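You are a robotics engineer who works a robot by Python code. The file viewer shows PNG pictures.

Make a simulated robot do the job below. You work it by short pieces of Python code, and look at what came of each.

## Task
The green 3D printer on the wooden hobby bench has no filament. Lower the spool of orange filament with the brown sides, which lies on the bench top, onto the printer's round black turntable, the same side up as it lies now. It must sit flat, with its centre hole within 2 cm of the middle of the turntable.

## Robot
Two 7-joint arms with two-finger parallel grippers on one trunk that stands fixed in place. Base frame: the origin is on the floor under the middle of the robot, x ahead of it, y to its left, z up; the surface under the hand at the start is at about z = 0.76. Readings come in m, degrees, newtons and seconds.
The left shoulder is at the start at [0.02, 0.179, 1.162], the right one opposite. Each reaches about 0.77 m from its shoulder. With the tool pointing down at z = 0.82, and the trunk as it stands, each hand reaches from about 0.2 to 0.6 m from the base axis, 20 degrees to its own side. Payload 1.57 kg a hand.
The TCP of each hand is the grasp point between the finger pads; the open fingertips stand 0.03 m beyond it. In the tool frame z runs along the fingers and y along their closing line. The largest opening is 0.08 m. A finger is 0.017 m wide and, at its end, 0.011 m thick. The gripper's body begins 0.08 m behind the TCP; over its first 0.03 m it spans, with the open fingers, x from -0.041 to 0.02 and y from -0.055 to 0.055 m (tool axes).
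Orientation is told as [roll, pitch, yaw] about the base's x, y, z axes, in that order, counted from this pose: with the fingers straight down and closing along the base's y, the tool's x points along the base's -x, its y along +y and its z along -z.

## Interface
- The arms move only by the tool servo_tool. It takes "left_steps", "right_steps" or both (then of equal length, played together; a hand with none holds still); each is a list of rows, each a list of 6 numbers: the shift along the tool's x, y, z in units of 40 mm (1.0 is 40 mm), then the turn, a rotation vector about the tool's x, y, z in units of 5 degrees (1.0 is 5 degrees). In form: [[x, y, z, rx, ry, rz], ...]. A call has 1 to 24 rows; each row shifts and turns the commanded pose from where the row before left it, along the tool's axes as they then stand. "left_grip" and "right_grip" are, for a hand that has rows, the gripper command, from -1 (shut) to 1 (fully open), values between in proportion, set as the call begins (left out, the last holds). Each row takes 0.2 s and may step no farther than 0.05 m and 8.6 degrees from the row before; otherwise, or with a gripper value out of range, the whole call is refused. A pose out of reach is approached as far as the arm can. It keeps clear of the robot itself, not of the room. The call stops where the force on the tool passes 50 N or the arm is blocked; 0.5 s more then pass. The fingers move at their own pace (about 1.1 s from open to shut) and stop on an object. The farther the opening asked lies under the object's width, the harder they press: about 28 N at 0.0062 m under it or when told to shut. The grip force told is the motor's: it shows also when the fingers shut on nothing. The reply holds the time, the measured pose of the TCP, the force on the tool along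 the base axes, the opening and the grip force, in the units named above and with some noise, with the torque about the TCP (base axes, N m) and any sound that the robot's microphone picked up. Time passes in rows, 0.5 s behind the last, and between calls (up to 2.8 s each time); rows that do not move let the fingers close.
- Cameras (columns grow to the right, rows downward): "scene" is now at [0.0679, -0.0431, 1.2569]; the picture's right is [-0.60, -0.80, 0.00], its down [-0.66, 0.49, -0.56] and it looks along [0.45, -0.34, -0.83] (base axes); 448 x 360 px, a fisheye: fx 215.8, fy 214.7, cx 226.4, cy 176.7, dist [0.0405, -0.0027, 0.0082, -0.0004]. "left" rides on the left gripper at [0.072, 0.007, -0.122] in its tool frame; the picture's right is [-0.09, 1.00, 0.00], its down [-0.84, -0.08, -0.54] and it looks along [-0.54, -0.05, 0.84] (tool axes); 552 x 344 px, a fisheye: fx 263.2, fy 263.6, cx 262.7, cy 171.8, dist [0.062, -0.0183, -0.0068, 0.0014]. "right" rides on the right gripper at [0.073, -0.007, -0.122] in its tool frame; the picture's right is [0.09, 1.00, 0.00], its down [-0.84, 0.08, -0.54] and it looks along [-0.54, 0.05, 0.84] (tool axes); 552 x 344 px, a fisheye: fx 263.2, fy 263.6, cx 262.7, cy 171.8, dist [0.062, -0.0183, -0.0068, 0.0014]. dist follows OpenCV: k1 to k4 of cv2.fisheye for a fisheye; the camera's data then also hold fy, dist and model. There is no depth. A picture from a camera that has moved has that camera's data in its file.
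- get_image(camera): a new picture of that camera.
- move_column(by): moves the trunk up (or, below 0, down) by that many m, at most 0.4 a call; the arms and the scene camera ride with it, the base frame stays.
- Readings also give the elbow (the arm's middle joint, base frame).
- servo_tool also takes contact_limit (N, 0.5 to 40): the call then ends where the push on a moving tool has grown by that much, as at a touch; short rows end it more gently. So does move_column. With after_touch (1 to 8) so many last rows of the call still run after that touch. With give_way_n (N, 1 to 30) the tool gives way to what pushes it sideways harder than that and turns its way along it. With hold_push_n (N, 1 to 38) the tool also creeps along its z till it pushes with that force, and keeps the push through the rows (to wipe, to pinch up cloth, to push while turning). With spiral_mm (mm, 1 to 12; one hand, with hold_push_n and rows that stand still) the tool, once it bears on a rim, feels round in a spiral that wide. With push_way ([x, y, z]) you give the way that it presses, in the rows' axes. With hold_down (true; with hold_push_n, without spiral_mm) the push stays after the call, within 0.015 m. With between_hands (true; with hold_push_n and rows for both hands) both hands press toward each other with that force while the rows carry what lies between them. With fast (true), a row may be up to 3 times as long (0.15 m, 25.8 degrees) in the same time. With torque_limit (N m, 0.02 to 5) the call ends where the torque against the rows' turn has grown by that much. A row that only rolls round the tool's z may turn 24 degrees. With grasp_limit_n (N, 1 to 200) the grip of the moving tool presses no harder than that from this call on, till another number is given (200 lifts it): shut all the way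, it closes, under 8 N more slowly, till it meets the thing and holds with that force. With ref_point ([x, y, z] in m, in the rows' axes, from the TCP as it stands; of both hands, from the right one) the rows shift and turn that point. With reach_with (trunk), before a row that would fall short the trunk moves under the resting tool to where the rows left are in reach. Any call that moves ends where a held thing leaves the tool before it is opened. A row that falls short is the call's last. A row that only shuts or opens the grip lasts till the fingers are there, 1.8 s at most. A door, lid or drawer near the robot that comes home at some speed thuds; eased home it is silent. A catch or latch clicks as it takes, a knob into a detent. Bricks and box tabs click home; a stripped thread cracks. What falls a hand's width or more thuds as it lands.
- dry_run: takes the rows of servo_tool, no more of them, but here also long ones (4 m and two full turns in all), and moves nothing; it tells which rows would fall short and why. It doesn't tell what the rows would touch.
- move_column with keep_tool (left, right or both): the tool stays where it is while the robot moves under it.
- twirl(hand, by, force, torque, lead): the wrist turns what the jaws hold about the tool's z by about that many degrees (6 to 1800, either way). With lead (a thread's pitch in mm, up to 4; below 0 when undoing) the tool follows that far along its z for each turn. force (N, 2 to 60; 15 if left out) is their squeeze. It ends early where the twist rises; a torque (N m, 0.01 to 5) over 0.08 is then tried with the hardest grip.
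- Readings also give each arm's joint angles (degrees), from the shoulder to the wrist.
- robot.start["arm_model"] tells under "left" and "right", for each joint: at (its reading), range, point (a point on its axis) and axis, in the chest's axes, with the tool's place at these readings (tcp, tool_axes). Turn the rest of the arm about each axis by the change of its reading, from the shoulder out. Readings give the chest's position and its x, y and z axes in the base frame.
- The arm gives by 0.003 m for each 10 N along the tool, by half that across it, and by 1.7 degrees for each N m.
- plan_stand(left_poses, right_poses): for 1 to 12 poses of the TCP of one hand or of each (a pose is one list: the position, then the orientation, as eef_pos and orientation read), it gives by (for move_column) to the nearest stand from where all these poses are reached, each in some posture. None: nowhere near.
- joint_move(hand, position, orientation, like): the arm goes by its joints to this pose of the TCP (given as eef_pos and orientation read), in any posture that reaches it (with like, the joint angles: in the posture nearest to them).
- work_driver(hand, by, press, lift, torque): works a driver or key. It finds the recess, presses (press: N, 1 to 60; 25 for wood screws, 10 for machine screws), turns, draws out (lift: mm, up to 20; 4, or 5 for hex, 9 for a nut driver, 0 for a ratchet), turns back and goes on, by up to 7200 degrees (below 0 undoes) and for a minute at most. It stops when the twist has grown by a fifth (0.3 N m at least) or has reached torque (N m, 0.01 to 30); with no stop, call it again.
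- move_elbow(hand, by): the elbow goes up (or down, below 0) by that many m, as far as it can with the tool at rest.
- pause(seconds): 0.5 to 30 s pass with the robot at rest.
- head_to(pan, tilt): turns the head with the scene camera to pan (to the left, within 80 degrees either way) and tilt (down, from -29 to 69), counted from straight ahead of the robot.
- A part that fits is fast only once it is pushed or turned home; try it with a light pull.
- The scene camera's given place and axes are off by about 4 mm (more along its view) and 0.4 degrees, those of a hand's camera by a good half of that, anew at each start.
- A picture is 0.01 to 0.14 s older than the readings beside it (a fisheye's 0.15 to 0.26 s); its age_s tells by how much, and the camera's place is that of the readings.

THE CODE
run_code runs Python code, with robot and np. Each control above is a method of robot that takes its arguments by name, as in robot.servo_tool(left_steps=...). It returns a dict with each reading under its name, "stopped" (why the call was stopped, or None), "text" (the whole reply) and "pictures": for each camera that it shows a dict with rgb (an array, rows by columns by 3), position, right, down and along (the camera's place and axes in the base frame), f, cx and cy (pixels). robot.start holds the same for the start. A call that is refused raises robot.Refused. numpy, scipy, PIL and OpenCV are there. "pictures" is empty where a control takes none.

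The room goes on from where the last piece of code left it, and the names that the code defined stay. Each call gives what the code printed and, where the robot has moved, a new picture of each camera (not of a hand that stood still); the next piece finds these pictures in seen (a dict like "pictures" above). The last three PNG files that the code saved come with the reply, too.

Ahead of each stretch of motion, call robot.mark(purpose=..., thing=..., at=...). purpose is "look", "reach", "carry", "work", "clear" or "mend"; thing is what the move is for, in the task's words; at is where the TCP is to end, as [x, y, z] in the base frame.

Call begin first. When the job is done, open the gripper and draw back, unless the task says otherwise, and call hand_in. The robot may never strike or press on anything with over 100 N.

Request:
begin()

```text
The code runs in /workdir/runs/start0.
clock: 0.0
left_eef_pos: [0.4567, 0.0614, 1.0258]
left_orientation: [0.0, 0.0, -0.1]
left_ft_force: [0.3, 0.2, -0.3]
left_torque: [-0.02, 0.01, 0.03]
left_finger_gap: 0.0799
left_gripper_force: 0.1
left_joint angles: [86.5, 22.3, -69.8, 82.6, -95.9, 108.2, -121.3]
left_elbow: [0.3005, 0.2649, 1.1566]
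right_eef_pos: [0.4075, -0.2191, 1.0672]
right_orientation: [0.0, -0.1, -0.1]
right_ft_force: [0.0, 0.1, 0.2]
right_torque: [0.0, 0.01, -0.03]
right_finger_gap: 0.08
right_gripper_force: 0.1
right_joint angles: [91.9, 51.4, -70.0, 99.4, -85.1, 111.0, -130.8]
right_elbow: [0.2215, -0.3929, 1.177]
trunk travel left (down, up): [-0.215, 0.355]
chest position: [-0.0004, -0.0006, 1.1627]
chest axes: [[1.0, -0.0004, 0.0], [0.0004, 1.0, 0.0], [0.0, 0.0, 1.0]]
head pan, tilt: [-36.6, 55.6]
at 0 s; pictures: scene, right, left
```

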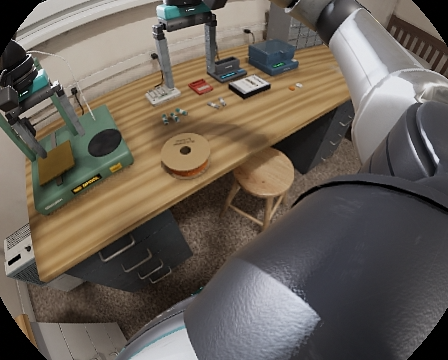

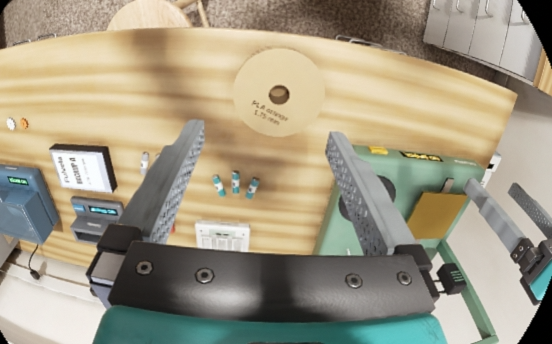

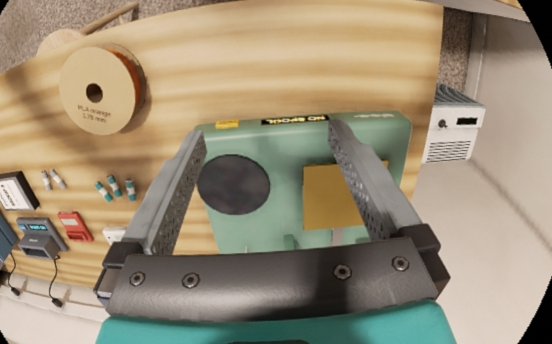

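```python
from PIL import Image
import cv2
P=robot.start["pictures"]
for k,p in P.items():
    print(k,{a:b for a,b in p.items() if a!='rgb'})
    im=Image.fromarray(p['rgb']); im.resize((im.width*3,im.height*3),Image.LANCZOS).save(f's_{k}.png')
print(robot.start.keys())
print(robot.start['arm_model'])
```

```text
scene {'position': array([ 0.0679, -0.0431,  1.2569]), 'right': array([-0.597 , -0.8022,  0.    ]), 'down': array([-0.662 ,  0.4926, -0.5648]), 'along': array([ 0.4531, -0.3372, -0.8252]), 'f': 215.8, 'cx': 226.4, 'cy': 176.7, 'fy': 214.7, 'dist': array([ 0.0405, -0.0027,  0.0082, -0.0004]), 'model': 'fisheye', 'age_s': 0.225}
right {'position': array([ 0.3341, -0.226 ,  1.1892]), 'right': array([-8.900e-02,  9.961e-01,  1.000e-04]), 'down': array([0.8371, 0.0748, 0.5419]), 'along': array([ 0.5398,  0.0484, -0.8404]), 'f': 263.2, 'cx': 262.7, 'cy': 171.8, 'fy': 263.6, 'dist': array([ 0.062 , -0.0183, -0.0068,  0.0014]), 'model': 'fisheye', 'age_s': 0.19}
left {'position': array([0.3845, 0.0666, 1.148 ]), 'right': array([ 9.290e-02,  9.957e-01, -3.000e-04]), 'down': array([ 0.8369, -0.0779,  0.5418]), 'along': array([ 0.5394, -0.0507, -0.8405]), 'f': 263.2, 'cx': 262.7, 'cy': 171.8, 'fy': 263.6, 'dist': array([ 0.062 , -0.0183, -0.0068,  0.0014]), 'model': 'fisheye', 'age_s': 0.16}
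dict_keys(['stopped', 'text', 'clock', 'left_eef_pos', 'left_orientation', 'left_ft_force', 'left_torque', 'left_finger_gap', 'left_gripper_force', 'left_joint angles', 'left_elbow', 'right_eef_pos', 'right_orientation', 'right_ft_force', 'right_torque', 'right_finger_gap', 'right_gripper_force', 'right_joint angles', 'right_elbow', 'trunk travel left (down, up)', 'chest position', 'chest axes', 'head pan, tilt', 'pictures', 'arm_model'])
{'left': {'at': [86.47, 22.32, -69.77, 82.55, -95.94, 108.25, -121.31], 'range': [[-66.0, 170.0], [-23.0, 147.0], [-147.0, 147.0], [2.0, 144.0], [-164.0, 164.0], [-115.0, 115.0], [-172.0, 172.0]], 'point': [[0.02, 0.1132, 0.0], [0.02, 0.1792, 0.0], [0.1007, 0.2124, -0.005], [0.2995, 0.2652, -0.0074], [0.3665, 0.2093, 0.0167], [0.4567, 0.0609, 0.0739], [0.4567, 0.0609, 0.0189]], 'axis': [[0.0, -1.0, 0.0], [0.0616, 0.0, 0.9981], [-0.9233, -0.3798, 0.0569], [0.0733, -0.3198, -0.9446], [-0.4934, 0.8115, -0.313], [0.8545, 0.5195, -0.0001], [0.0001, 0.0, 1.0]], 'slides': [False, False, False, False, False, False, False], 'tcp': [0.4567, 0.0609, -0.1361], 'tool_axes': [[-1.0, 0.0002, 0.0001], [0.0002, 1.0, 0.0], [-0.0001, 0.0, -1.0]]}, 'right': {'at': [91.92, 51.42, -70.0, 99.37, -85.05, 111.0, -130.81], 'range': [[-66.0, 170.0], [-23.0, 147.0], [-147.0, 147.0], [2.0, 144.0], [-164.0, 164.0], [-115.0, 115.0], [-172.0, 172.0]], 'point': [[0.02, -0.1132, 0.0], [0.02, -0.1792, 0.0], [0.0744, -0.2475, 0.0018], [0.222, -0.3903, 0.0165], [0.2953, -0.3487, 0.0496], [0.4071, -0.2198, 0.115], [0.4071, -0.2198, 0.06]], 'axis': [[0.0, -1.0, 0.0], [0.0336, 0.0, -0.9994], [0.6233, -0.7817, 0.0209], [-0.2988, -0.2133, 0.9302], [0.6116, 0.7055, 0.3582], [-0.7556, 0.655, 0.0002], [-0.0002, 0.0, -1.0]], 'slides': [False, False, False, False, False, False, False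], 'tcp': [0.407, -0.2198, -0.095], 'tool_axes': [[-1.0, 0.0019, 0.0002], [0.0019, 1.0, 0.0], [-0.0002, 0.0, -1.0]]}}
at 0 s; pictures: s_scene.png, s_right.png, s_left.png
```

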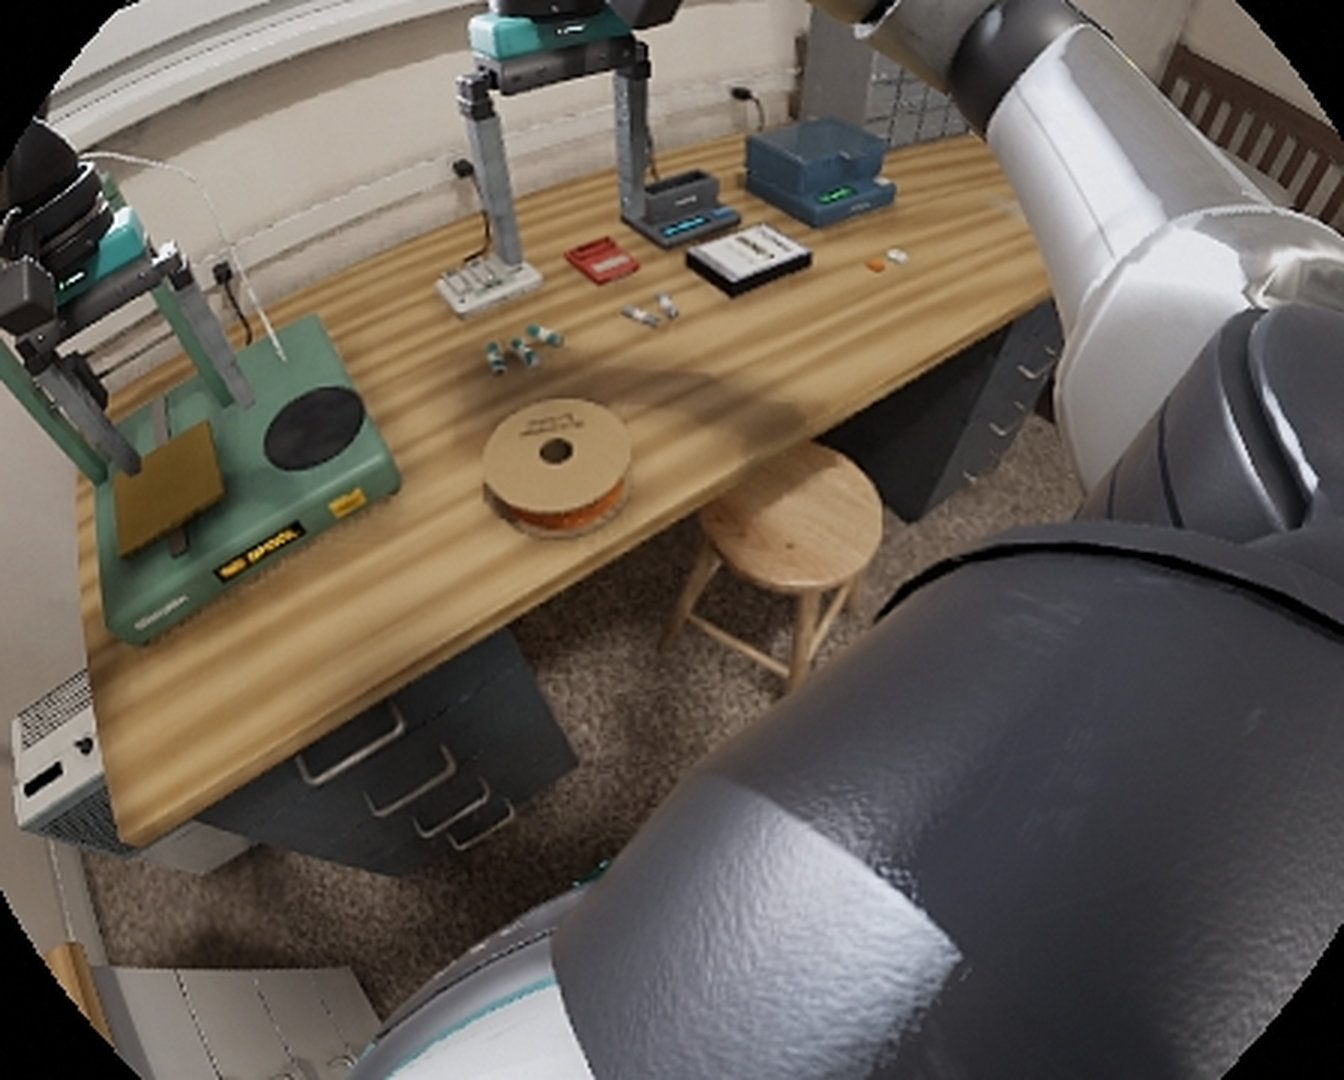

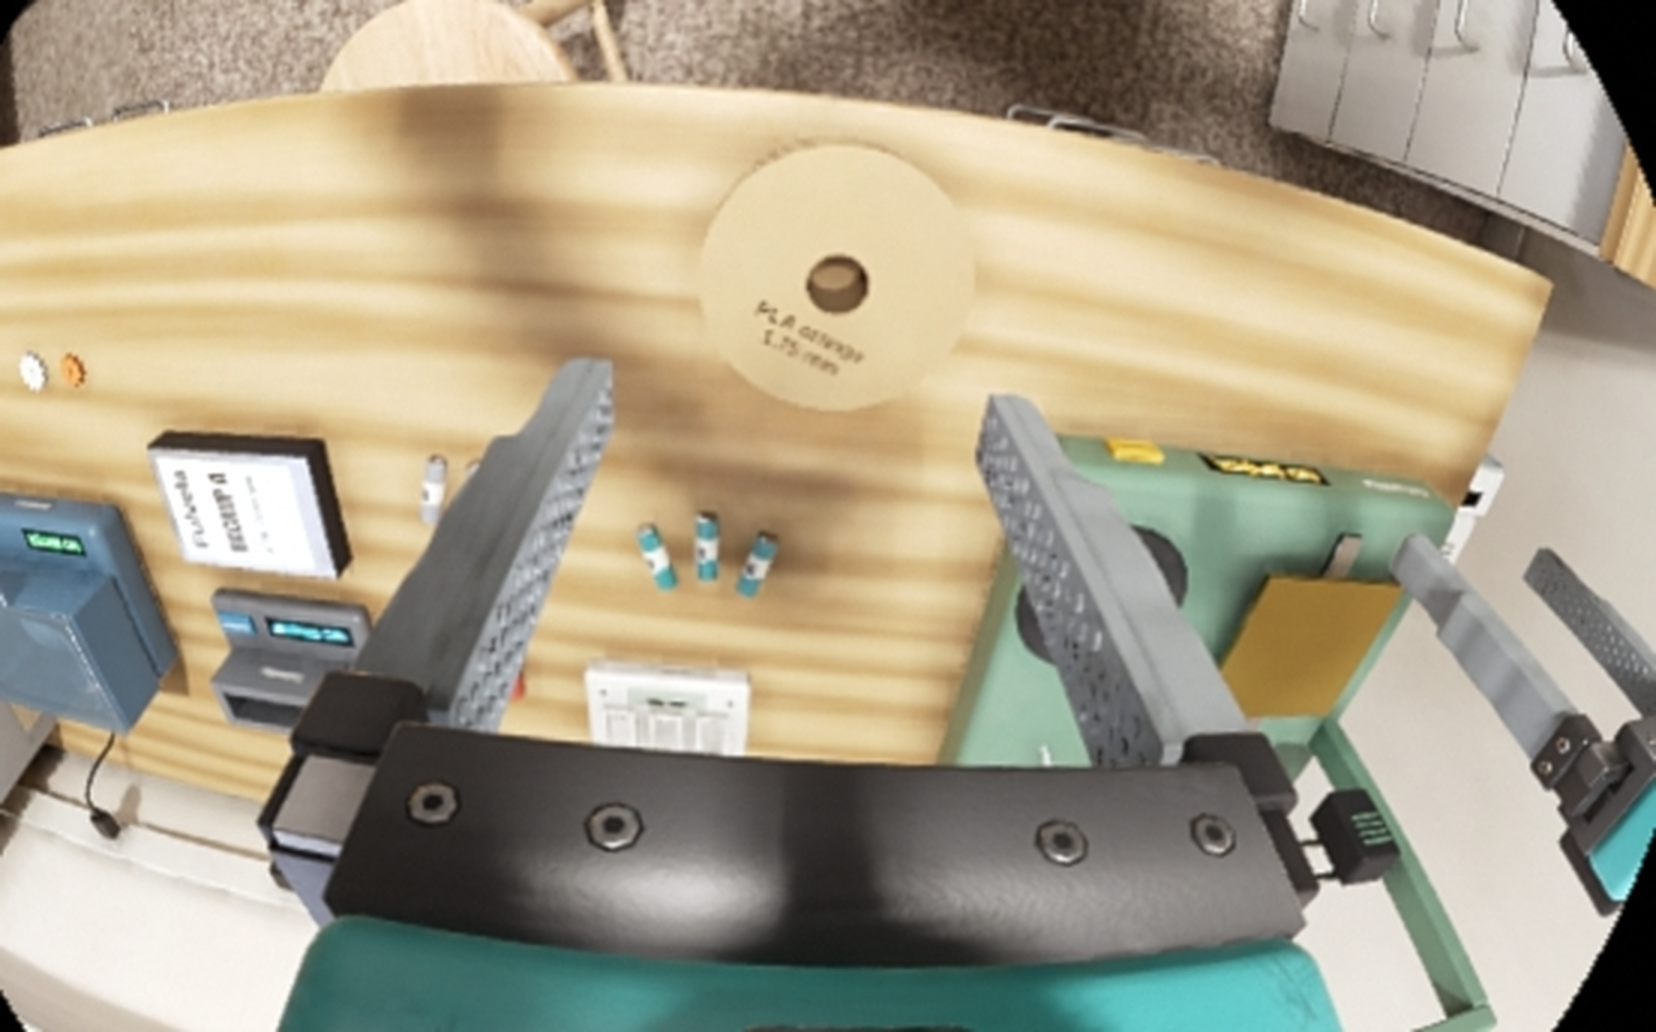

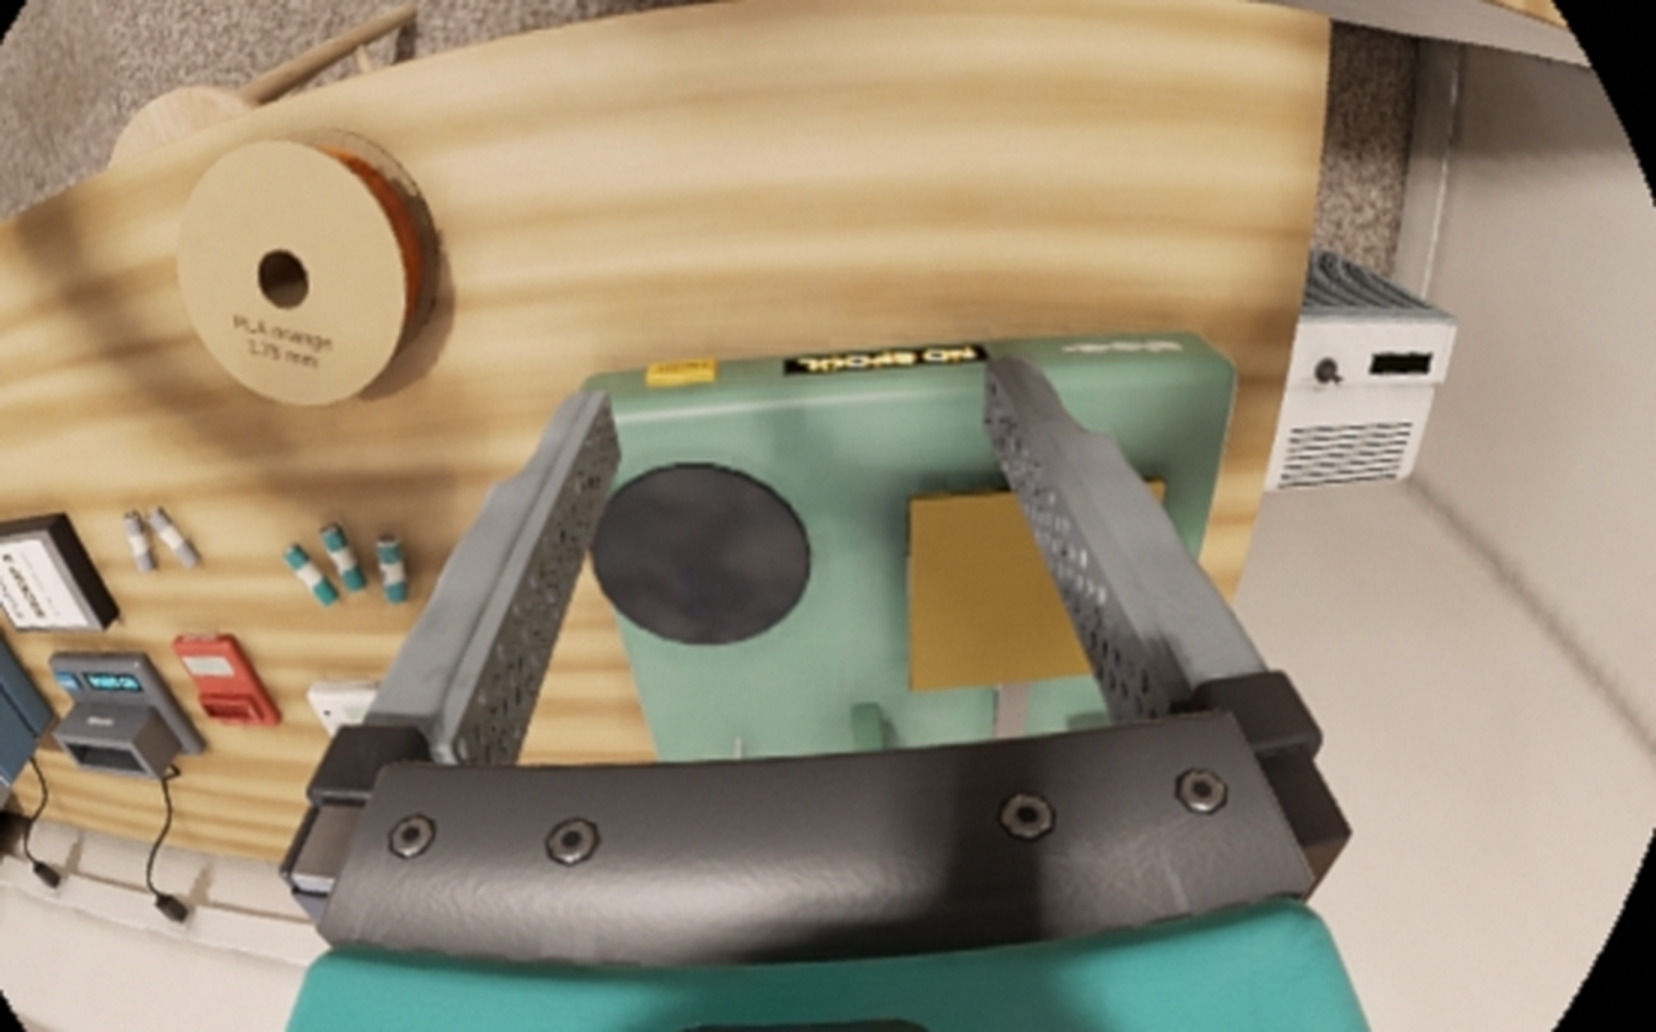

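```python
def ray(p,u,v):
    x=(u-p['cx'])/p['f']; y=(v-p['cy'])/p['fy']
    td=np.hypot(x,y); k=p['dist']; t=td
    for i in range(20):
        f=t*(1+k[0]*t**2+k[1]*t**4+k[2]*t**6+k[3]*t**8)-td
        df=1+3*k[0]*t**2+5*k[1]*t**4+7*k[2]*t**6+9*k[3]*t**8
        t-=f/df
    s=np.sin(t)/td if td>1e-9 else 1
    d=p['right']*x*s+p['down']*y*s+p['along']*np.cos(t)
    return np.array(p['position']),d/np.linalg.norm(d)
def proj(p,X):
    X=np.atleast_2d(X)-p['position']
    a=X@p['right'];b=X@p['down'];c=X@p['along']
    r=np.hypot(a,b);t=np.arctan2(r,c);k=p['dist']
    td=t*(1+k[0]*t**2+k[1]*t**4+k[2]*t**6+k[3]*t**8)
    return np.stack([p['cx']+p['f']*td*a/r,p['cy']+p['fy']*td*b/r],1)
def tri(obs):
    A=np.zeros((3,3));b=np.zeros(3);R=[]
    for p,u,v in obs:
        o,d=ray(p,u,v);M=np.eye(3)-np.outer(d,d);A+=M;b+=M@o;R.append((o,M))
    X=np.linalg.solve(A,b)
    return X,[round(np.linalg.norm(M@(X-o)),4) for o,M in R]
def onz(p,u,v,z):
    o,d=ray(p,u,v);return o+d*(z-o[2])/d[2]
def b3(u,v,s=3): return ((u+.5)/s-.5,(v+.5)/s-.5)
np.set_printoptions(precision=4,suppress=True)
print('hole',tri([(P['scene'],*b3(556,451)),(P['right'],*b3(837,284)),(P['left'],*b3(283,279))]))
print('hole LR',tri([(P['right'],*b3(837,284)),(P['left'],*b3(283,279))]))
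print('tt',tri([(P['scene'],*b3(315,428)),(P['left'],*b3(700,555))]))
def crop(p,box,s,name,pts=None):
    im=Image.fromarray(p['rgb']).crop(box); im=im.resize((im.width*s,im.height*s),Image.BICUBIC)
    a=np.array(im)
    if pts is not None:
        for X,c in pts:
            for u,v in proj(p,X):
                cv2.circle(a,(int(round((u-box[0]+.5)*s-.5)),int(round((v-box[1]+.5)*s-.5))),1,c,-1)
    Image.fromarray(a).save(name)
crop(P['scene'],(145,120,225,190),12,'a.png')
crop(P['left'],(45,30,165,150),8,'b.png')
crop(P['scene'],(0,30,150,230),6,'c.png')
```

```text
hole (array([ 0.4439, -0.1877,  0.813 ]), [np.float64(0.007), np.float64(0.0066), np.float64(0.0038)])
hole LR (array([ 0.4435, -0.1921,  0.8011]), [np.float64(0.0004), np.float64(0.0004)])
tt (array([0.5939, 0.0032, 0.8519]), [np.float64(0.0029), np.float64(0.0029)])
at 0 s; pictures: a.png, b.png, c.png
```

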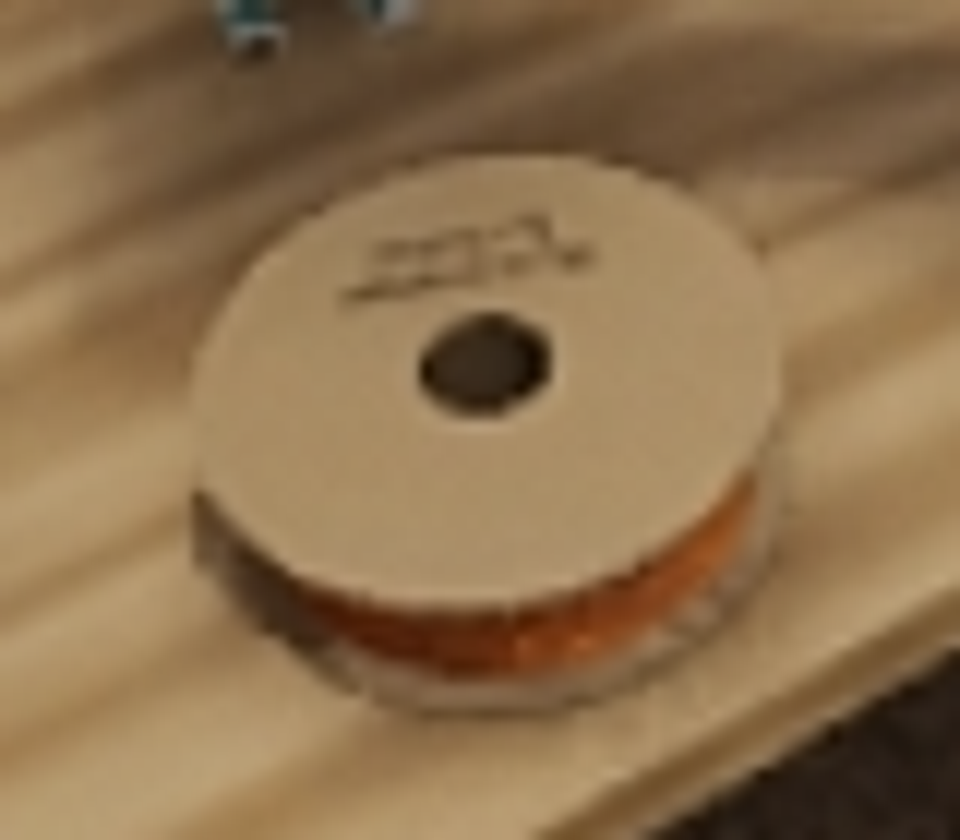

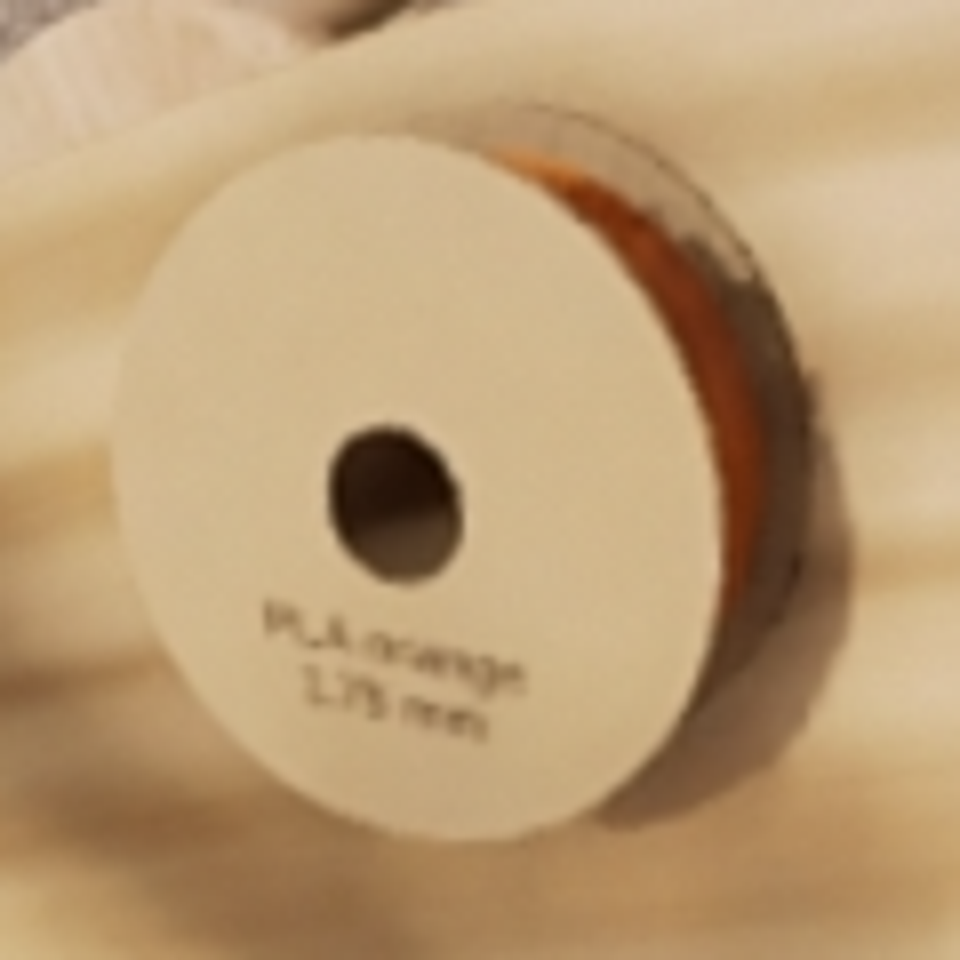

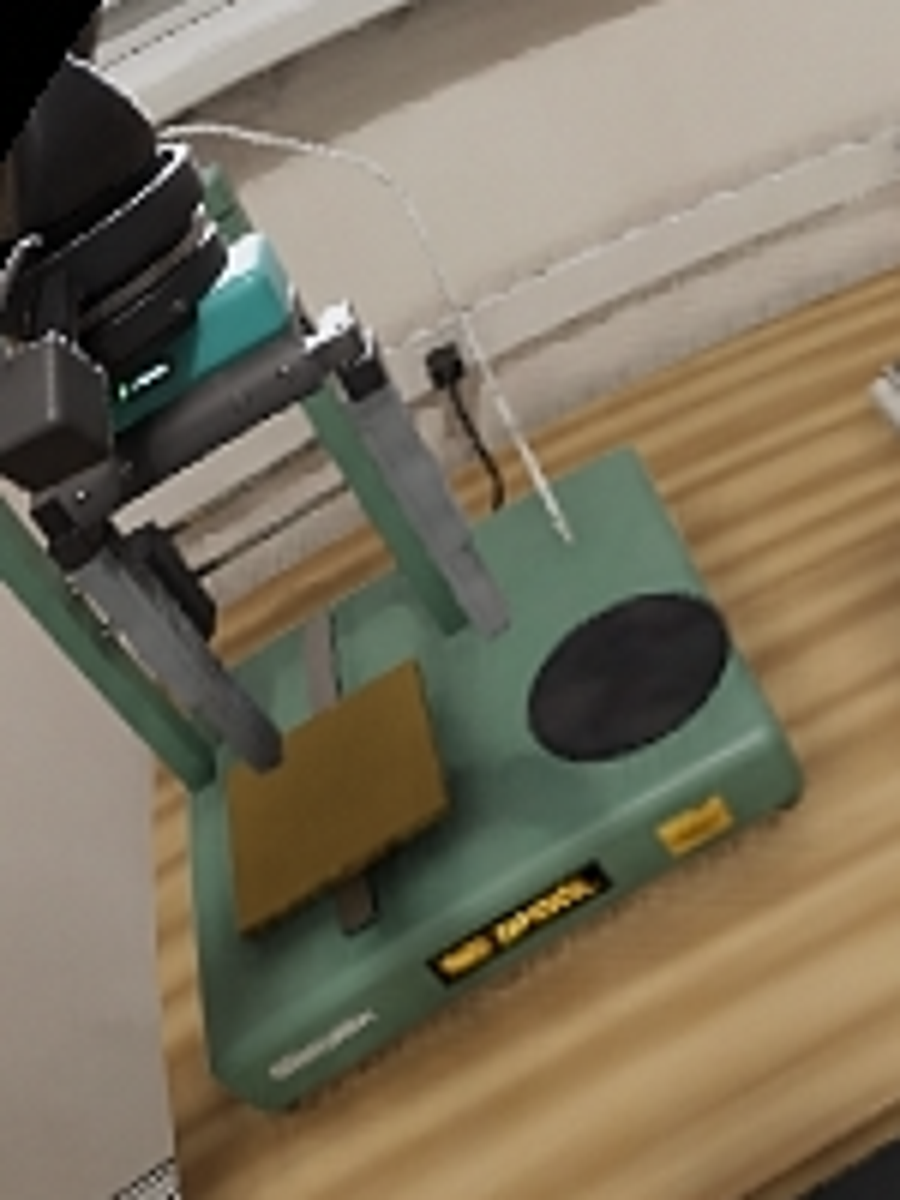

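```python
def avgpic(cam,n=6):
    ps=[robot.get_image(camera=cam)['pictures'][cam] for i in range(n)]
    p=dict(ps[-1]); p['rgb']=np.mean([q['rgb'].astype(float) for q in ps],0).round().astype(np.uint8)
    for k in ['position','right','down','along']: p[k]=np.mean([q[k] for q in ps],0)
    return p
Q={c:avgpic(c) for c in ['scene','left','right']}
for k,p in Q.items(): print(k,p['position'],p['along'])
crop(Q['right'],(220,35,340,150),8,'a.png')
crop(Q['left'],(180,100,330,260),6,'b.png')
crop(Q['scene'],(70,95,150,185),10,'c.png')
```

```text
scene [ 0.0679 -0.0431  1.2569] [ 0.4531 -0.3372 -0.8252]
left [0.3845 0.0666 1.148 ] [ 0.5394 -0.0507 -0.8405]
right [ 0.3341 -0.226   1.1892] [ 0.5398  0.0484 -0.8404]
at 0 s; pictures: a.png, b.png, c.png
```

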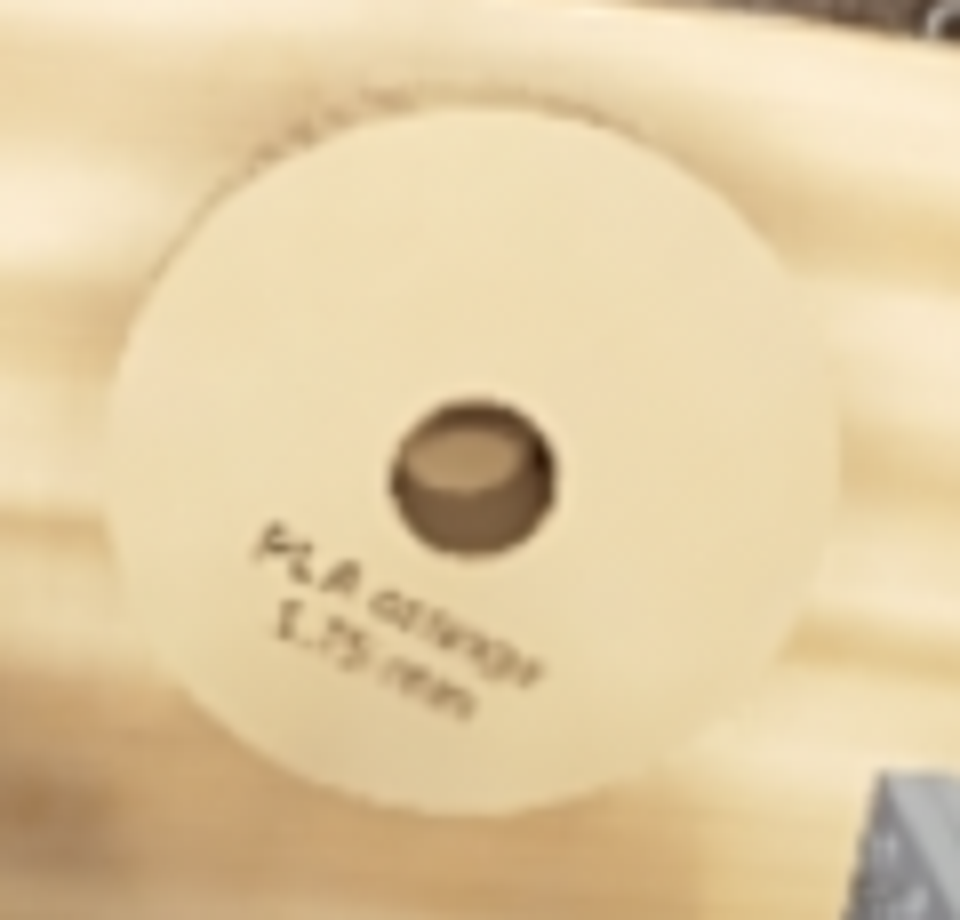

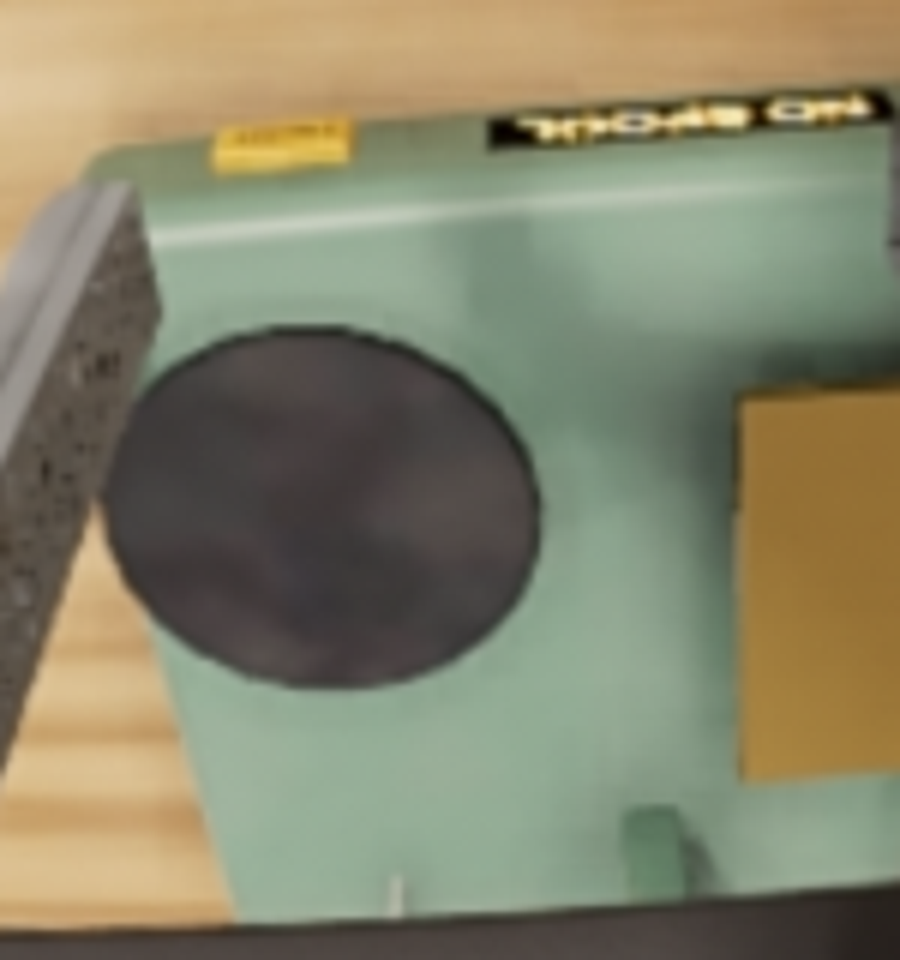

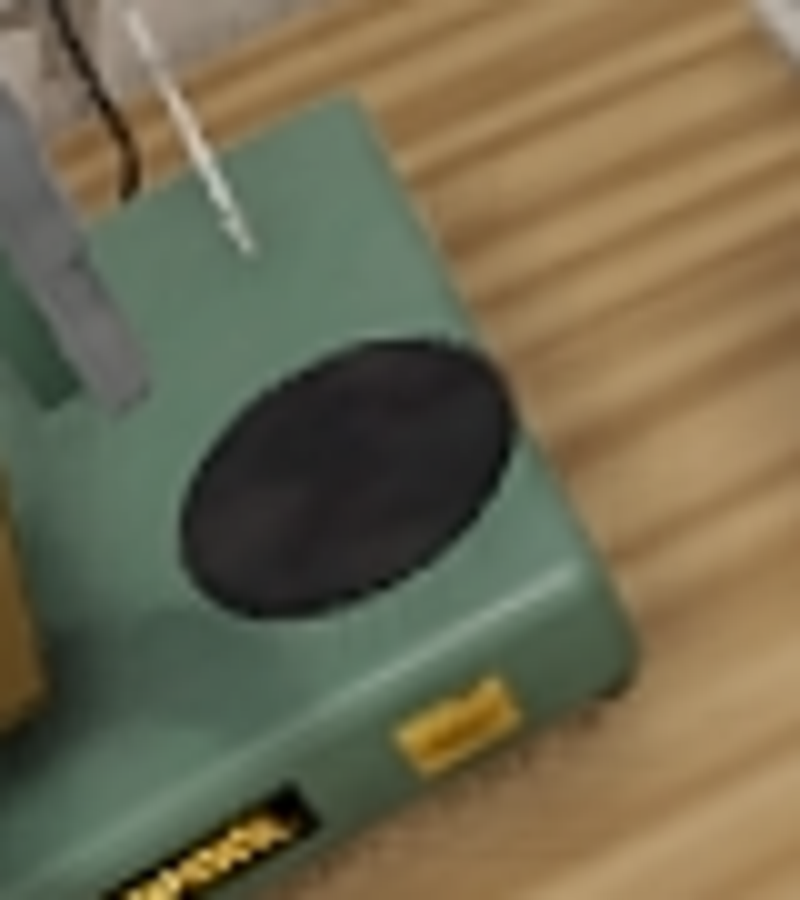

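```python
from scipy.optimize import least_squares
from scipy.spatial.transform import Rotation as Rot
pts={
'hole':dict(scene=(556,451),right=(837,284),left=(283,279)),
'button':dict(scene=(348,502),right=(1135,449),left=(682,371)),
'b1':dict(scene=(495,357),right=(758,564),left=(391,569)),
'b2':dict(scene=(524,352),right=(707,546),left=(343,557)),
'b3':dict(scene=(545,336),right=(657,557),left=(310,575)),
'corner':dict(scene=(128,841),right=(1552,286)),
'bed1':dict(scene=(223,491),right=(1268,576),left=(911,498)),
'bed2':dict(scene=(208,421),left=(912,690)),
'bed3':dict(scene=(120,555),left=(1164,484)),
'tube':dict(scene=(285,361),right=(1045,746),left=(738,738)),
'g1':dict(scene=(876,265),right=(73,370)),
'g2':dict(scene=(897,256),right=(33,371)),
'gb1':dict(scene=(640,316),left=(175,537)),
'gb2':dict(scene=(666,305),right=(433,490),left=(139,541)),
'red':dict(scene=(602,260),left=(226,680)),
'disp':dict(scene=(260,552),right=(1264,468),left=(885,361)),
}
cams=['scene','left','right']
def adj(p,x):
    q=dict(p);R=Rot.from_rotvec(x[3:6]).as_matrix()
    q['position']=p['position']+x[:3]
    for k in ['right','down','along']: q[k]=R@p[k]
    return q
X0=np.array([tri([(P[c],*b3(*uv)) for c,uv in o.items()])[0] for o in pts.values()])
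def res(x):
    r=[];C={}
    for i,c in enumerate(cams):
        e=x[6*i:6*i+6];C[c]=adj(P[c],e);s=1 if c=='scene' else .55
        r+=[e[:3]@P[c]['right']/(.003*s),e[:3]@P[c]['down']/(.003*s),e[:3]@P[c]['along']/(.006*s)]+list(e[3:]/np.radians(.4*s))
    for X,o in zip(x[18:].reshape(-1,3),pts.values()):
        for c,uv in o.items(): r+=list((proj(C[c],X)[0]-b3(*uv))/.5)
    return np.array(r)
s=least_squares(res,np.r_[np.zeros(18),X0.ravel()],x_scale=.01)
print(s.cost)
for i,c in enumerate(cams): print(c,s.x[6*i:6*i+3],np.degrees(s.x[6*i+3:6*i+6]))
for n,X in zip(pts,s.x[18:].reshape(-1,3)): print(n,X)
E={c:s.x[6*i:6*i+6] for i,c in enumerate(cams)}
C={c:adj(Q[c],E[c]) for c in cams}
print(np.round(res(s.x)[18:]*.5,1))
```

```text
13.00645590111993
scene [-0.0019 -0.0013 -0.0031] [-0.0608  0.8245 -0.3826]
left [ 0.0003 -0.0005  0.0001] [ 0.0183 -0.053   0.0606]
right [0.0005 0.0007 0.0004] [ 0.0181 -0.1301  0.0217]
hole [ 0.4444 -0.1913  0.8028]
button [0.5254 0.0007 0.7917]
b1 [ 0.6469 -0.218   0.7668]
b2 [ 0.6363 -0.2522  0.7648]
b3 [ 0.6482 -0.2858  0.7651]
corner [0.359  0.3479 0.7548]
bed1 [0.5839 0.1055 0.8317]
bed2 [0.7186 0.1071 0.8249]
bed3 [0.5818 0.2301 0.8388]
tube [0.7542 0.0003 0.8215]
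g1 [ 0.533  -0.7569  0.7527]
g2 [ 0.5329 -0.808   0.7539]
gb1 [ 0.6098 -0.3987  0.7624]
gb2 [ 0.6093 -0.4383  0.7639]
red [ 0.7482 -0.4305  0.7638]
disp [0.5294 0.0996 0.7904]
[ 0.1  0.   0.   0.1 -0.  -0.1  0.1  0.3  0.1  0.3 -0.1 -0.  -0.1  0.2
 -0.   0.  -0.1  0.1  0.2 -0.2  0.1 -0.2  0.1  0.1 -0.2 -0.4 -0.1 -0.2
  0.1 -0.1 -0.9 -0.3 -0.5 -0.6  0.6  0.8  0.4  0.2 -0.2  0.3  0.  -0.
  0.  -0.  -0.1  0.  -0.   0.  -0.   0.  -0.  -0.1 -0.   0.1 -0.2  0.1
 -0.1 -0.   0.1 -0.1  0.  -0.  -0.   0.  -0.   0.   0.1 -0.3  0.  -0.2
  0.1  0.   0.  -0.   0.  -0.   0.5  0.   0.1  0.6  0.1 -0.4]
at 0 s; pictures: none, as the robot has not moved
```

```python
def unc(box,s,L): return [((u+.5)/s-.5+box[0],(v+.5)/s-.5+box[1]) for u,v in L]
def fitc(obs,x0,z=None):
    def r(x):
        zz=x[2] if z is None else z
        return [np.linalg.norm(onz(p,u,v,zz)[:2]-x[:2])-x[3] for p,L in obs for u,v in L]+[0 if z is None else x[2]-z]
    s=least_squares(r,x0,x_scale=.01);return s.x,np.std(s.fun)
def circ(x,n=60):
    a=np.linspace(0,2*np.pi,n,endpoint=False);return np.stack([x[0]+x[3]*np.cos(a),x[1]+x[3]*np.sin(a),0*a+x[2]],1)
rimR=unc((220,35),8,[(480,106),(300,150),(160,280),(103,480),(180,682),(300,778),(470,816),(640,772),(790,640),(840,470),(790,275),(680,165)])
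rimL=unc((45,30),8,[(370,134),(230,190),(112,440),(165,635),(300,790),(470,843),(600,805),(700,680),(724,530),(680,345),(560,200)])
rimS=unc((145,120),12,[(540,155),(330,205),(192,400),(250,545),(450,608),(650,560),(780,350),(700,205)])
rim,e=fitc([(C['right'],rimR),(C['left'],rimL),(C['scene'],rimS)],[.444,-.19,.8,.07]);print('rim',rim,e)
hR=unc((220,35),8,[(475,399),(391,480),(470,560),(557,478),(415,422),(533,422),(530,537),(414,537)])
hL=unc((45,30),8,[(388,425),(328,495),(405,584),(464,515)])
hole,e=fitc([(C['right'],hR),(C['left'],hL)],[.444,-.19,.8,.015]);print('hole',hole,e)
botL=unc((45,30),8,[(540,106),(640,152),(740,250),(800,370),(812,460),(795,580)])
botS=unc((145,120),12,[(460,718),(600,697),(720,630),(785,520),(330,685)])
def r(x): return [np.linalg.norm(onz(p,u,v,x[0])[:2]-rim[:2])-rim[3] for p,L in [(C['left'],botL),(C['scene'],botS)] for u,v in L]
s=least_squares(r,[.76]);print('bottom',s.x,s.fun)
tL=unc((180,100),6,[(310,331),(200,355),(103,500),(150,615),(240,675),(335,690),(450,660),(520,590),(538,510),(500,420),(420,355)])
tS=unc((70,95),10,[(410,338),(300,368),(215,445),(181,530),(215,595),(290,615),(400,580),(480,505),(516,420),(480,355)])
tR=[b3(*a) for a in [(1140,527),(1175,548),(1187,580),(1178,606),(1016,615),(1028,648),(1050,663),(1024,588)]]
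tt,e=fitc([(C['right'],tR),(C['left'],tL),(C['scene'],tS)],[.6,0,.82,.05]);print('tt',tt,e)
for z in [.815,.82,.825,.83]: print(z,[fitc([(C[c],L)],tt,z)[0] for c,L in [('left',tL),('right',tR),('scene',tS)]])
# filament radius
filL=unc((45,30),8,[(560,163),(650,225),(720,320),(760,430),(765,500)])
print([np.linalg.norm(onz(C['left'],u,v,.759)[:2]-rim[:2]) for u,v in filL])
print('post',onz(C['left'],*unc((180,100),6,[(625,808)])[0],.82),onz(C['left'],*unc((180,100),6,[(675,806)])[0],.82))
print('bench edge',[onz(C['right'],*b3(*a),.756) for a in [(600,84),(840,96),(1200,163)]])
crop(C['right'],(220,35,340,150),8,'a.png',[(circ(rim),(255,0,0)),(circ(hole),(0,0,255)),(circ([*hole[:2],s.x[0],hole[3]]),(0,255,0))])
```

```text
rim [ 0.4449 -0.1908  0.8027  0.0699] 0.00044294006299748685
hole [ 0.4445 -0.1911  0.8033  0.0157] 0.00011299692961550701
bottom [0.7605] [-0.0002 -0.0014 -0.0014 -0.0005 -0.0008 -0.0007  0.0007  0.0005  0.0014
  0.      0.0013]
tt [ 0.6176 -0.002   0.8229  0.0567] 0.0007293191692431024
0.815 [array([ 0.6231, -0.0035,  0.815 ,  0.0578]), array([0.6231, 0.0023, 0.815 , 0.0577]), array([ 0.6281, -0.001 ,  0.815 ,  0.0582])]
0.82 [array([ 0.6195, -0.0025,  0.82  ,  0.057 ]), array([ 0.6193, -0.0007,  0.82  ,  0.0569]), array([ 0.6217, -0.0015,  0.82  ,  0.0575])]
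0.825 [array([ 0.616 , -0.0014,  0.825 ,  0.0561]), array([ 0.6154, -0.0038,  0.825 ,  0.0562]), array([ 0.6153, -0.002 ,  0.825 ,  0.0568])]
0.83 [array([ 0.6124, -0.0004,  0.83  ,  0.0552]), array([ 0.6116, -0.0068,  0.83  ,  0.0554]), array([ 0.6089, -0.0025,  0.83  ,  0.0562])]
[np.float64(0.059129691146598766), np.float64(0.0569380110419269), np.float64(0.05619095323361008), np.float64(0.0575572381156789), np.float64(0.05858940995294554)]
post [0.7314 0.0719 0.82  ] [0.7322 0.0869 0.82  ]
bench edge [array([ 0.3559, -0.3223,  0.756 ]), array([ 0.3543, -0.1969,  0.756 ]), array([0.3565, 0.0105, 0.756 ])]
at 0 s; pictures: a.png
```

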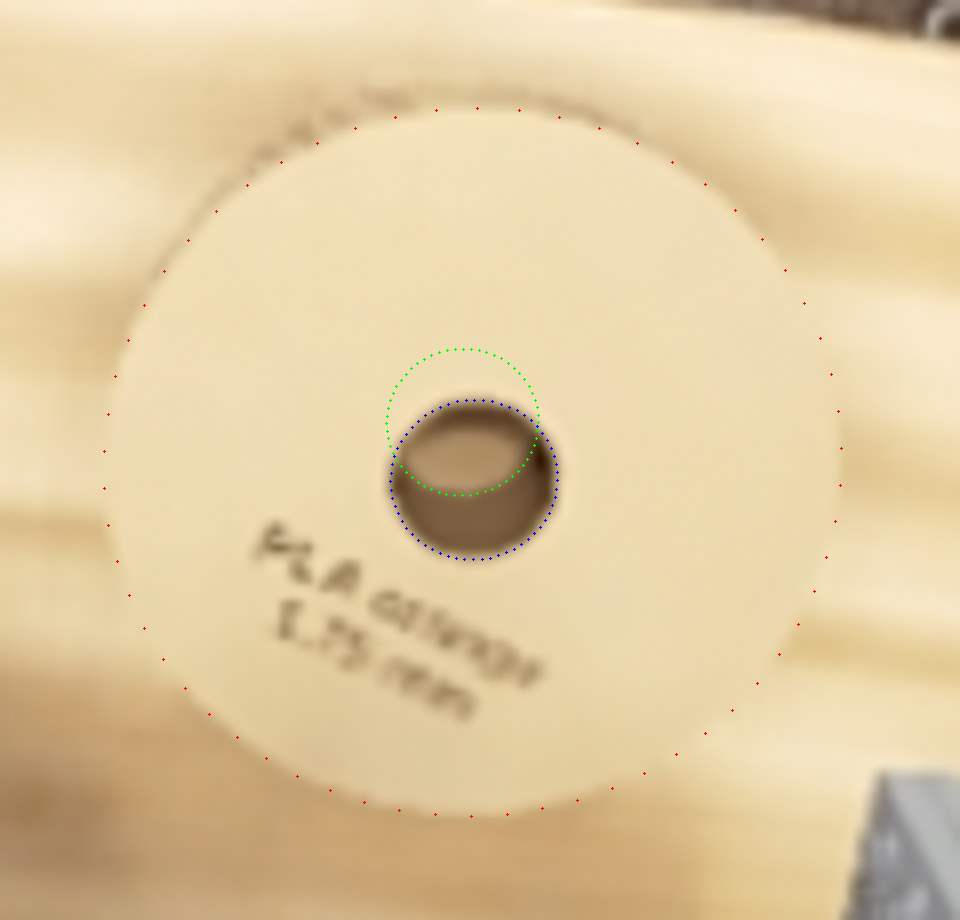

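```python
R0=np.diag([-1.,1,-1])
def Rof(o): return Rot.from_euler('xyz',o,degrees=True).as_matrix()@R0
def ori(R): return Rot.from_matrix(R@R0).as_euler('xyz',degrees=True)
def pose(r,h): return np.array(r[h+'_eef_pos'],float),Rof(r[h+'_orientation'])
def rows_of(p,R,seq):
    out=[]
    for q,S in seq:
        out.append([float(a) for a in np.r_[R.T@(q-p)/.04,np.degrees(Rot.from_matrix(R.T@S).as_rotvec())/5]]);p,R=q,S
    return out
def Rg(az,th):
    a,t=np.radians([az,th]);e=np.array([np.cos(a),np.sin(a),0]);k=np.array([0,0,1.])
    z=e*np.sin(t)-k*np.cos(t);y=e*np.cos(t)+k*np.sin(t)
    return np.stack([np.cross(y,z),y,z],1),e
def grasp(c,ztop,az,th,s=-.002):
    R,e=Rg(az,th);return np.array([c[0],c[1],ztop])-.0418*e+s*R[:,2],R
last=robot.start
pr,Rr=pose(last,'right');pl,Rl=pose(last,'left')
for th in [0,8,10,12,15]:
    g,R=grasp(rim,.803,18,th);d,_=grasp(tt,.868,18,th)
    seq=[(g-.06*R[:,2],R),(g,R),(g+[0,0,.1],R),(d+[0,0,.03],R),(d,R),(d-.08*R[:,2],R)]
    r=robot.dry_run(right_steps=rows_of(pr,Rr,seq),left_steps=rows_of(pl,Rl,[(np.array([.41,.22,1.04]),Rl)]*6))
    print(th,g,d,ori(R),r['text'],'\n')
print('wall',onz(C['left'],*b3(1415,150),0),'cab',onz(C['right'],*b3(1275,125),0), tri([(C['right'],*b3(1600,258)),(C['scene'],*b3(75,945))]))
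```

```text
0 [ 0.4051 -0.2037  0.805 ] [ 0.5778 -0.0149  0.87  ] [  0.   0. -72.] right hand would fall short: row 4, 5, 6 (row 4: the arm is stretched; short by 0.024 m and 0.0 degrees; no clear posture reaches the last pose from here; it does with the tool turned by [27.0, -14.0, 0.0] degrees about the base axes; with reach_with the robot looks for a place from which the rows are in reach) 

8 [ 0.4048 -0.2038  0.805 ] [ 0.5776 -0.015   0.87  ] [  8.   0. -72.] every row is in reach 

10 [ 0.4048 -0.2038  0.805 ] [ 0.5775 -0.015   0.87  ] [ 10.   0. -72.] every row is in reach 

12 [ 0.4047 -0.2039  0.805 ] [ 0.5775 -0.015   0.87  ] [ 12.   0. -72.] every row is in reach 

15 [ 0.4046 -0.2039  0.8049] [ 0.5774 -0.0151  0.8699] [ 15.   0. -72.] every row is in reach 

wall [0.5012 1.0947 0.    ] cab [0.3031 0.5412 0.    ] (array([0.3222, 0.5005, 0.6918]), [np.float64(0.0036), np.float64(0.0036)])
at 0 s; pictures: scene
```

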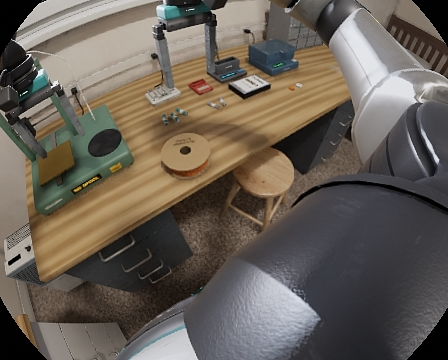

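```python
def ease(n):
    t=np.arange(1,n+1)/n;return t*t*(3-2*t)
def bez(ctrl,t):
    c=[np.array(a,float) for a in ctrl]
    while len(c)>1: c=[(1-t)*a+t*b for a,b in zip(c,c[1:])]
    return c[0]
def path(ctrl,Ra,Rb,n):
    T=np.linspace(0,1,400);B=np.array([bez(ctrl,t) for t in T]);L=np.r_[0,np.cumsum(np.linalg.norm(np.diff(B,axis=0),axis=1))]
    w=Rot.from_matrix(Ra.T@Rb).as_rotvec()
    return [(bez(ctrl,np.interp(s*L[-1],L,T)),Ra@Rot.from_rotvec(w*s).as_matrix()) for s in ease(n)]
AZ,TH=18,10
G,RG=grasp([.4446,-.191],.803,AZ,TH)
pre=G-.05*RG[:,2]
rs=rows_of(pr,Rr,path([pr,pre-.08*RG[:,2],pre],Rr,RG,14))
ls=rows_of(pl,Rl,path([pl,[.41,.22,1.04]],Rl,Rl,14))
d=robot.dry_run(right_steps=rs,left_steps=ls);print(d['text'])
assert 'every row' in d['text']
robot.mark(purpose='reach',thing='spool of orange filament',at=pre.tolist())
last=robot.servo_tool(right_steps=rs,left_steps=ls,right_grip=0.675)
print(pre,last['text'])
```

```text
every row is in reach
[ 0.3963 -0.2067  0.8542] clock: 3.3
left_eef_pos: [0.4101, 0.2194, 1.0404]
left_orientation: [0.0, 0.0, -0.2]
left_ft_force: [-0.1, 0.3, -0.4]
left_torque: [-0.03, 0.03, 0.01]
left_finger_gap: 0.0799
left_gripper_force: 0.0
left_joint angles: [93.0, 52.9, -76.8, 100.7, -85.2, 105.0, -131.5]
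left_elbow: [0.2146, 0.3954, 1.18]
right_eef_pos: [0.395, -0.2081, 0.8527]
right_orientation: [9.9, 0.2, -72.0]
right_ft_force: [0.4, 0.1, -0.5]
right_torque: [-0.02, 0.0, 0.02]
right_finger_gap: 0.067
right_gripper_force: 0.1
right_joint angles: [70.7, 59.6, -86.6, 112.8, -110.1, 73.7, -52.8]
right_elbow: [0.1828, -0.4149, 1.1084]
left joints allow a turn about the tool's z of: [40.0, -300.0]
right joints allow a turn about the tool's z of: [230.0, -120.0]
trunk travel left (down, up): [-0.215, 0.355]
chest position: [0.0002, 0.0006, 1.1611]
chest axes: [[1.0, 0.0, 0.0], [0.0, 1.0, 0.0001], [0.0, -0.0001, 1.0]]
head pan, tilt: [-36.6, 55.6]
at 3 s; pictures: scene, right, left
```

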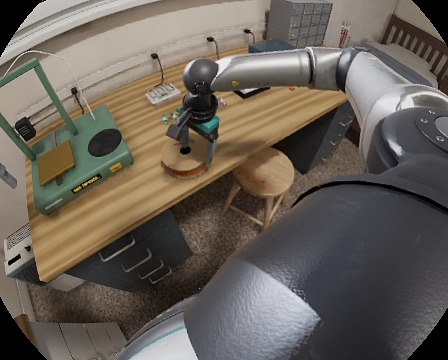

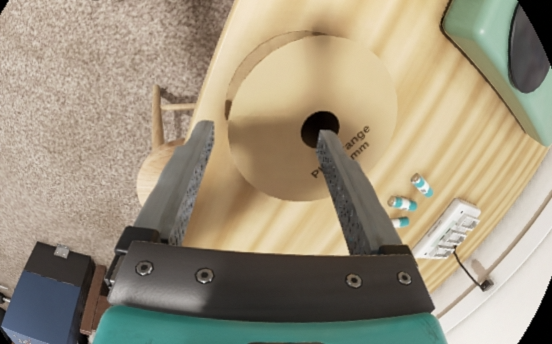

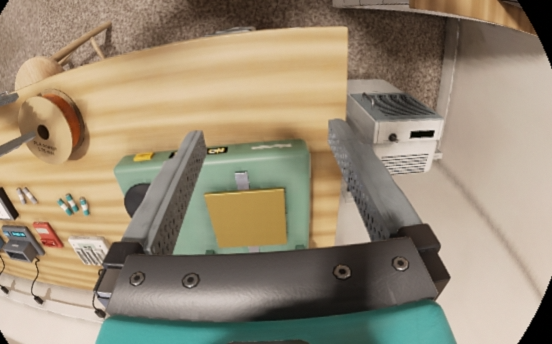

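```python
r=robot.get_image(camera='right');print(r['text'])
p1=avgpic('right',4)
pr,Rr=pose(r if 'right_eef_pos' in r else last,'right')
def tips(p,R,g):
    return np.array([p+R@[x,sg*(g/2+y),.03] for sg in (-1,1) for x in (-.0085,.0085) for y in (0,.011)])
crop(p1,(180,15,420,215),5,'a.png',[(circ(rim),(255,0,0)),(circ(hole),(0,255,255)),(circ([*rim[:2],.76,.07]),(0,255,0)),(tips(pr,Rr,.067),(255,0,255))])
print(p1['position'],pr)
```

```text
taken
[ 0.3459 -0.1458  0.9722] [ 0.395  -0.2081  0.8527]
at 3 s; pictures: a.png
```

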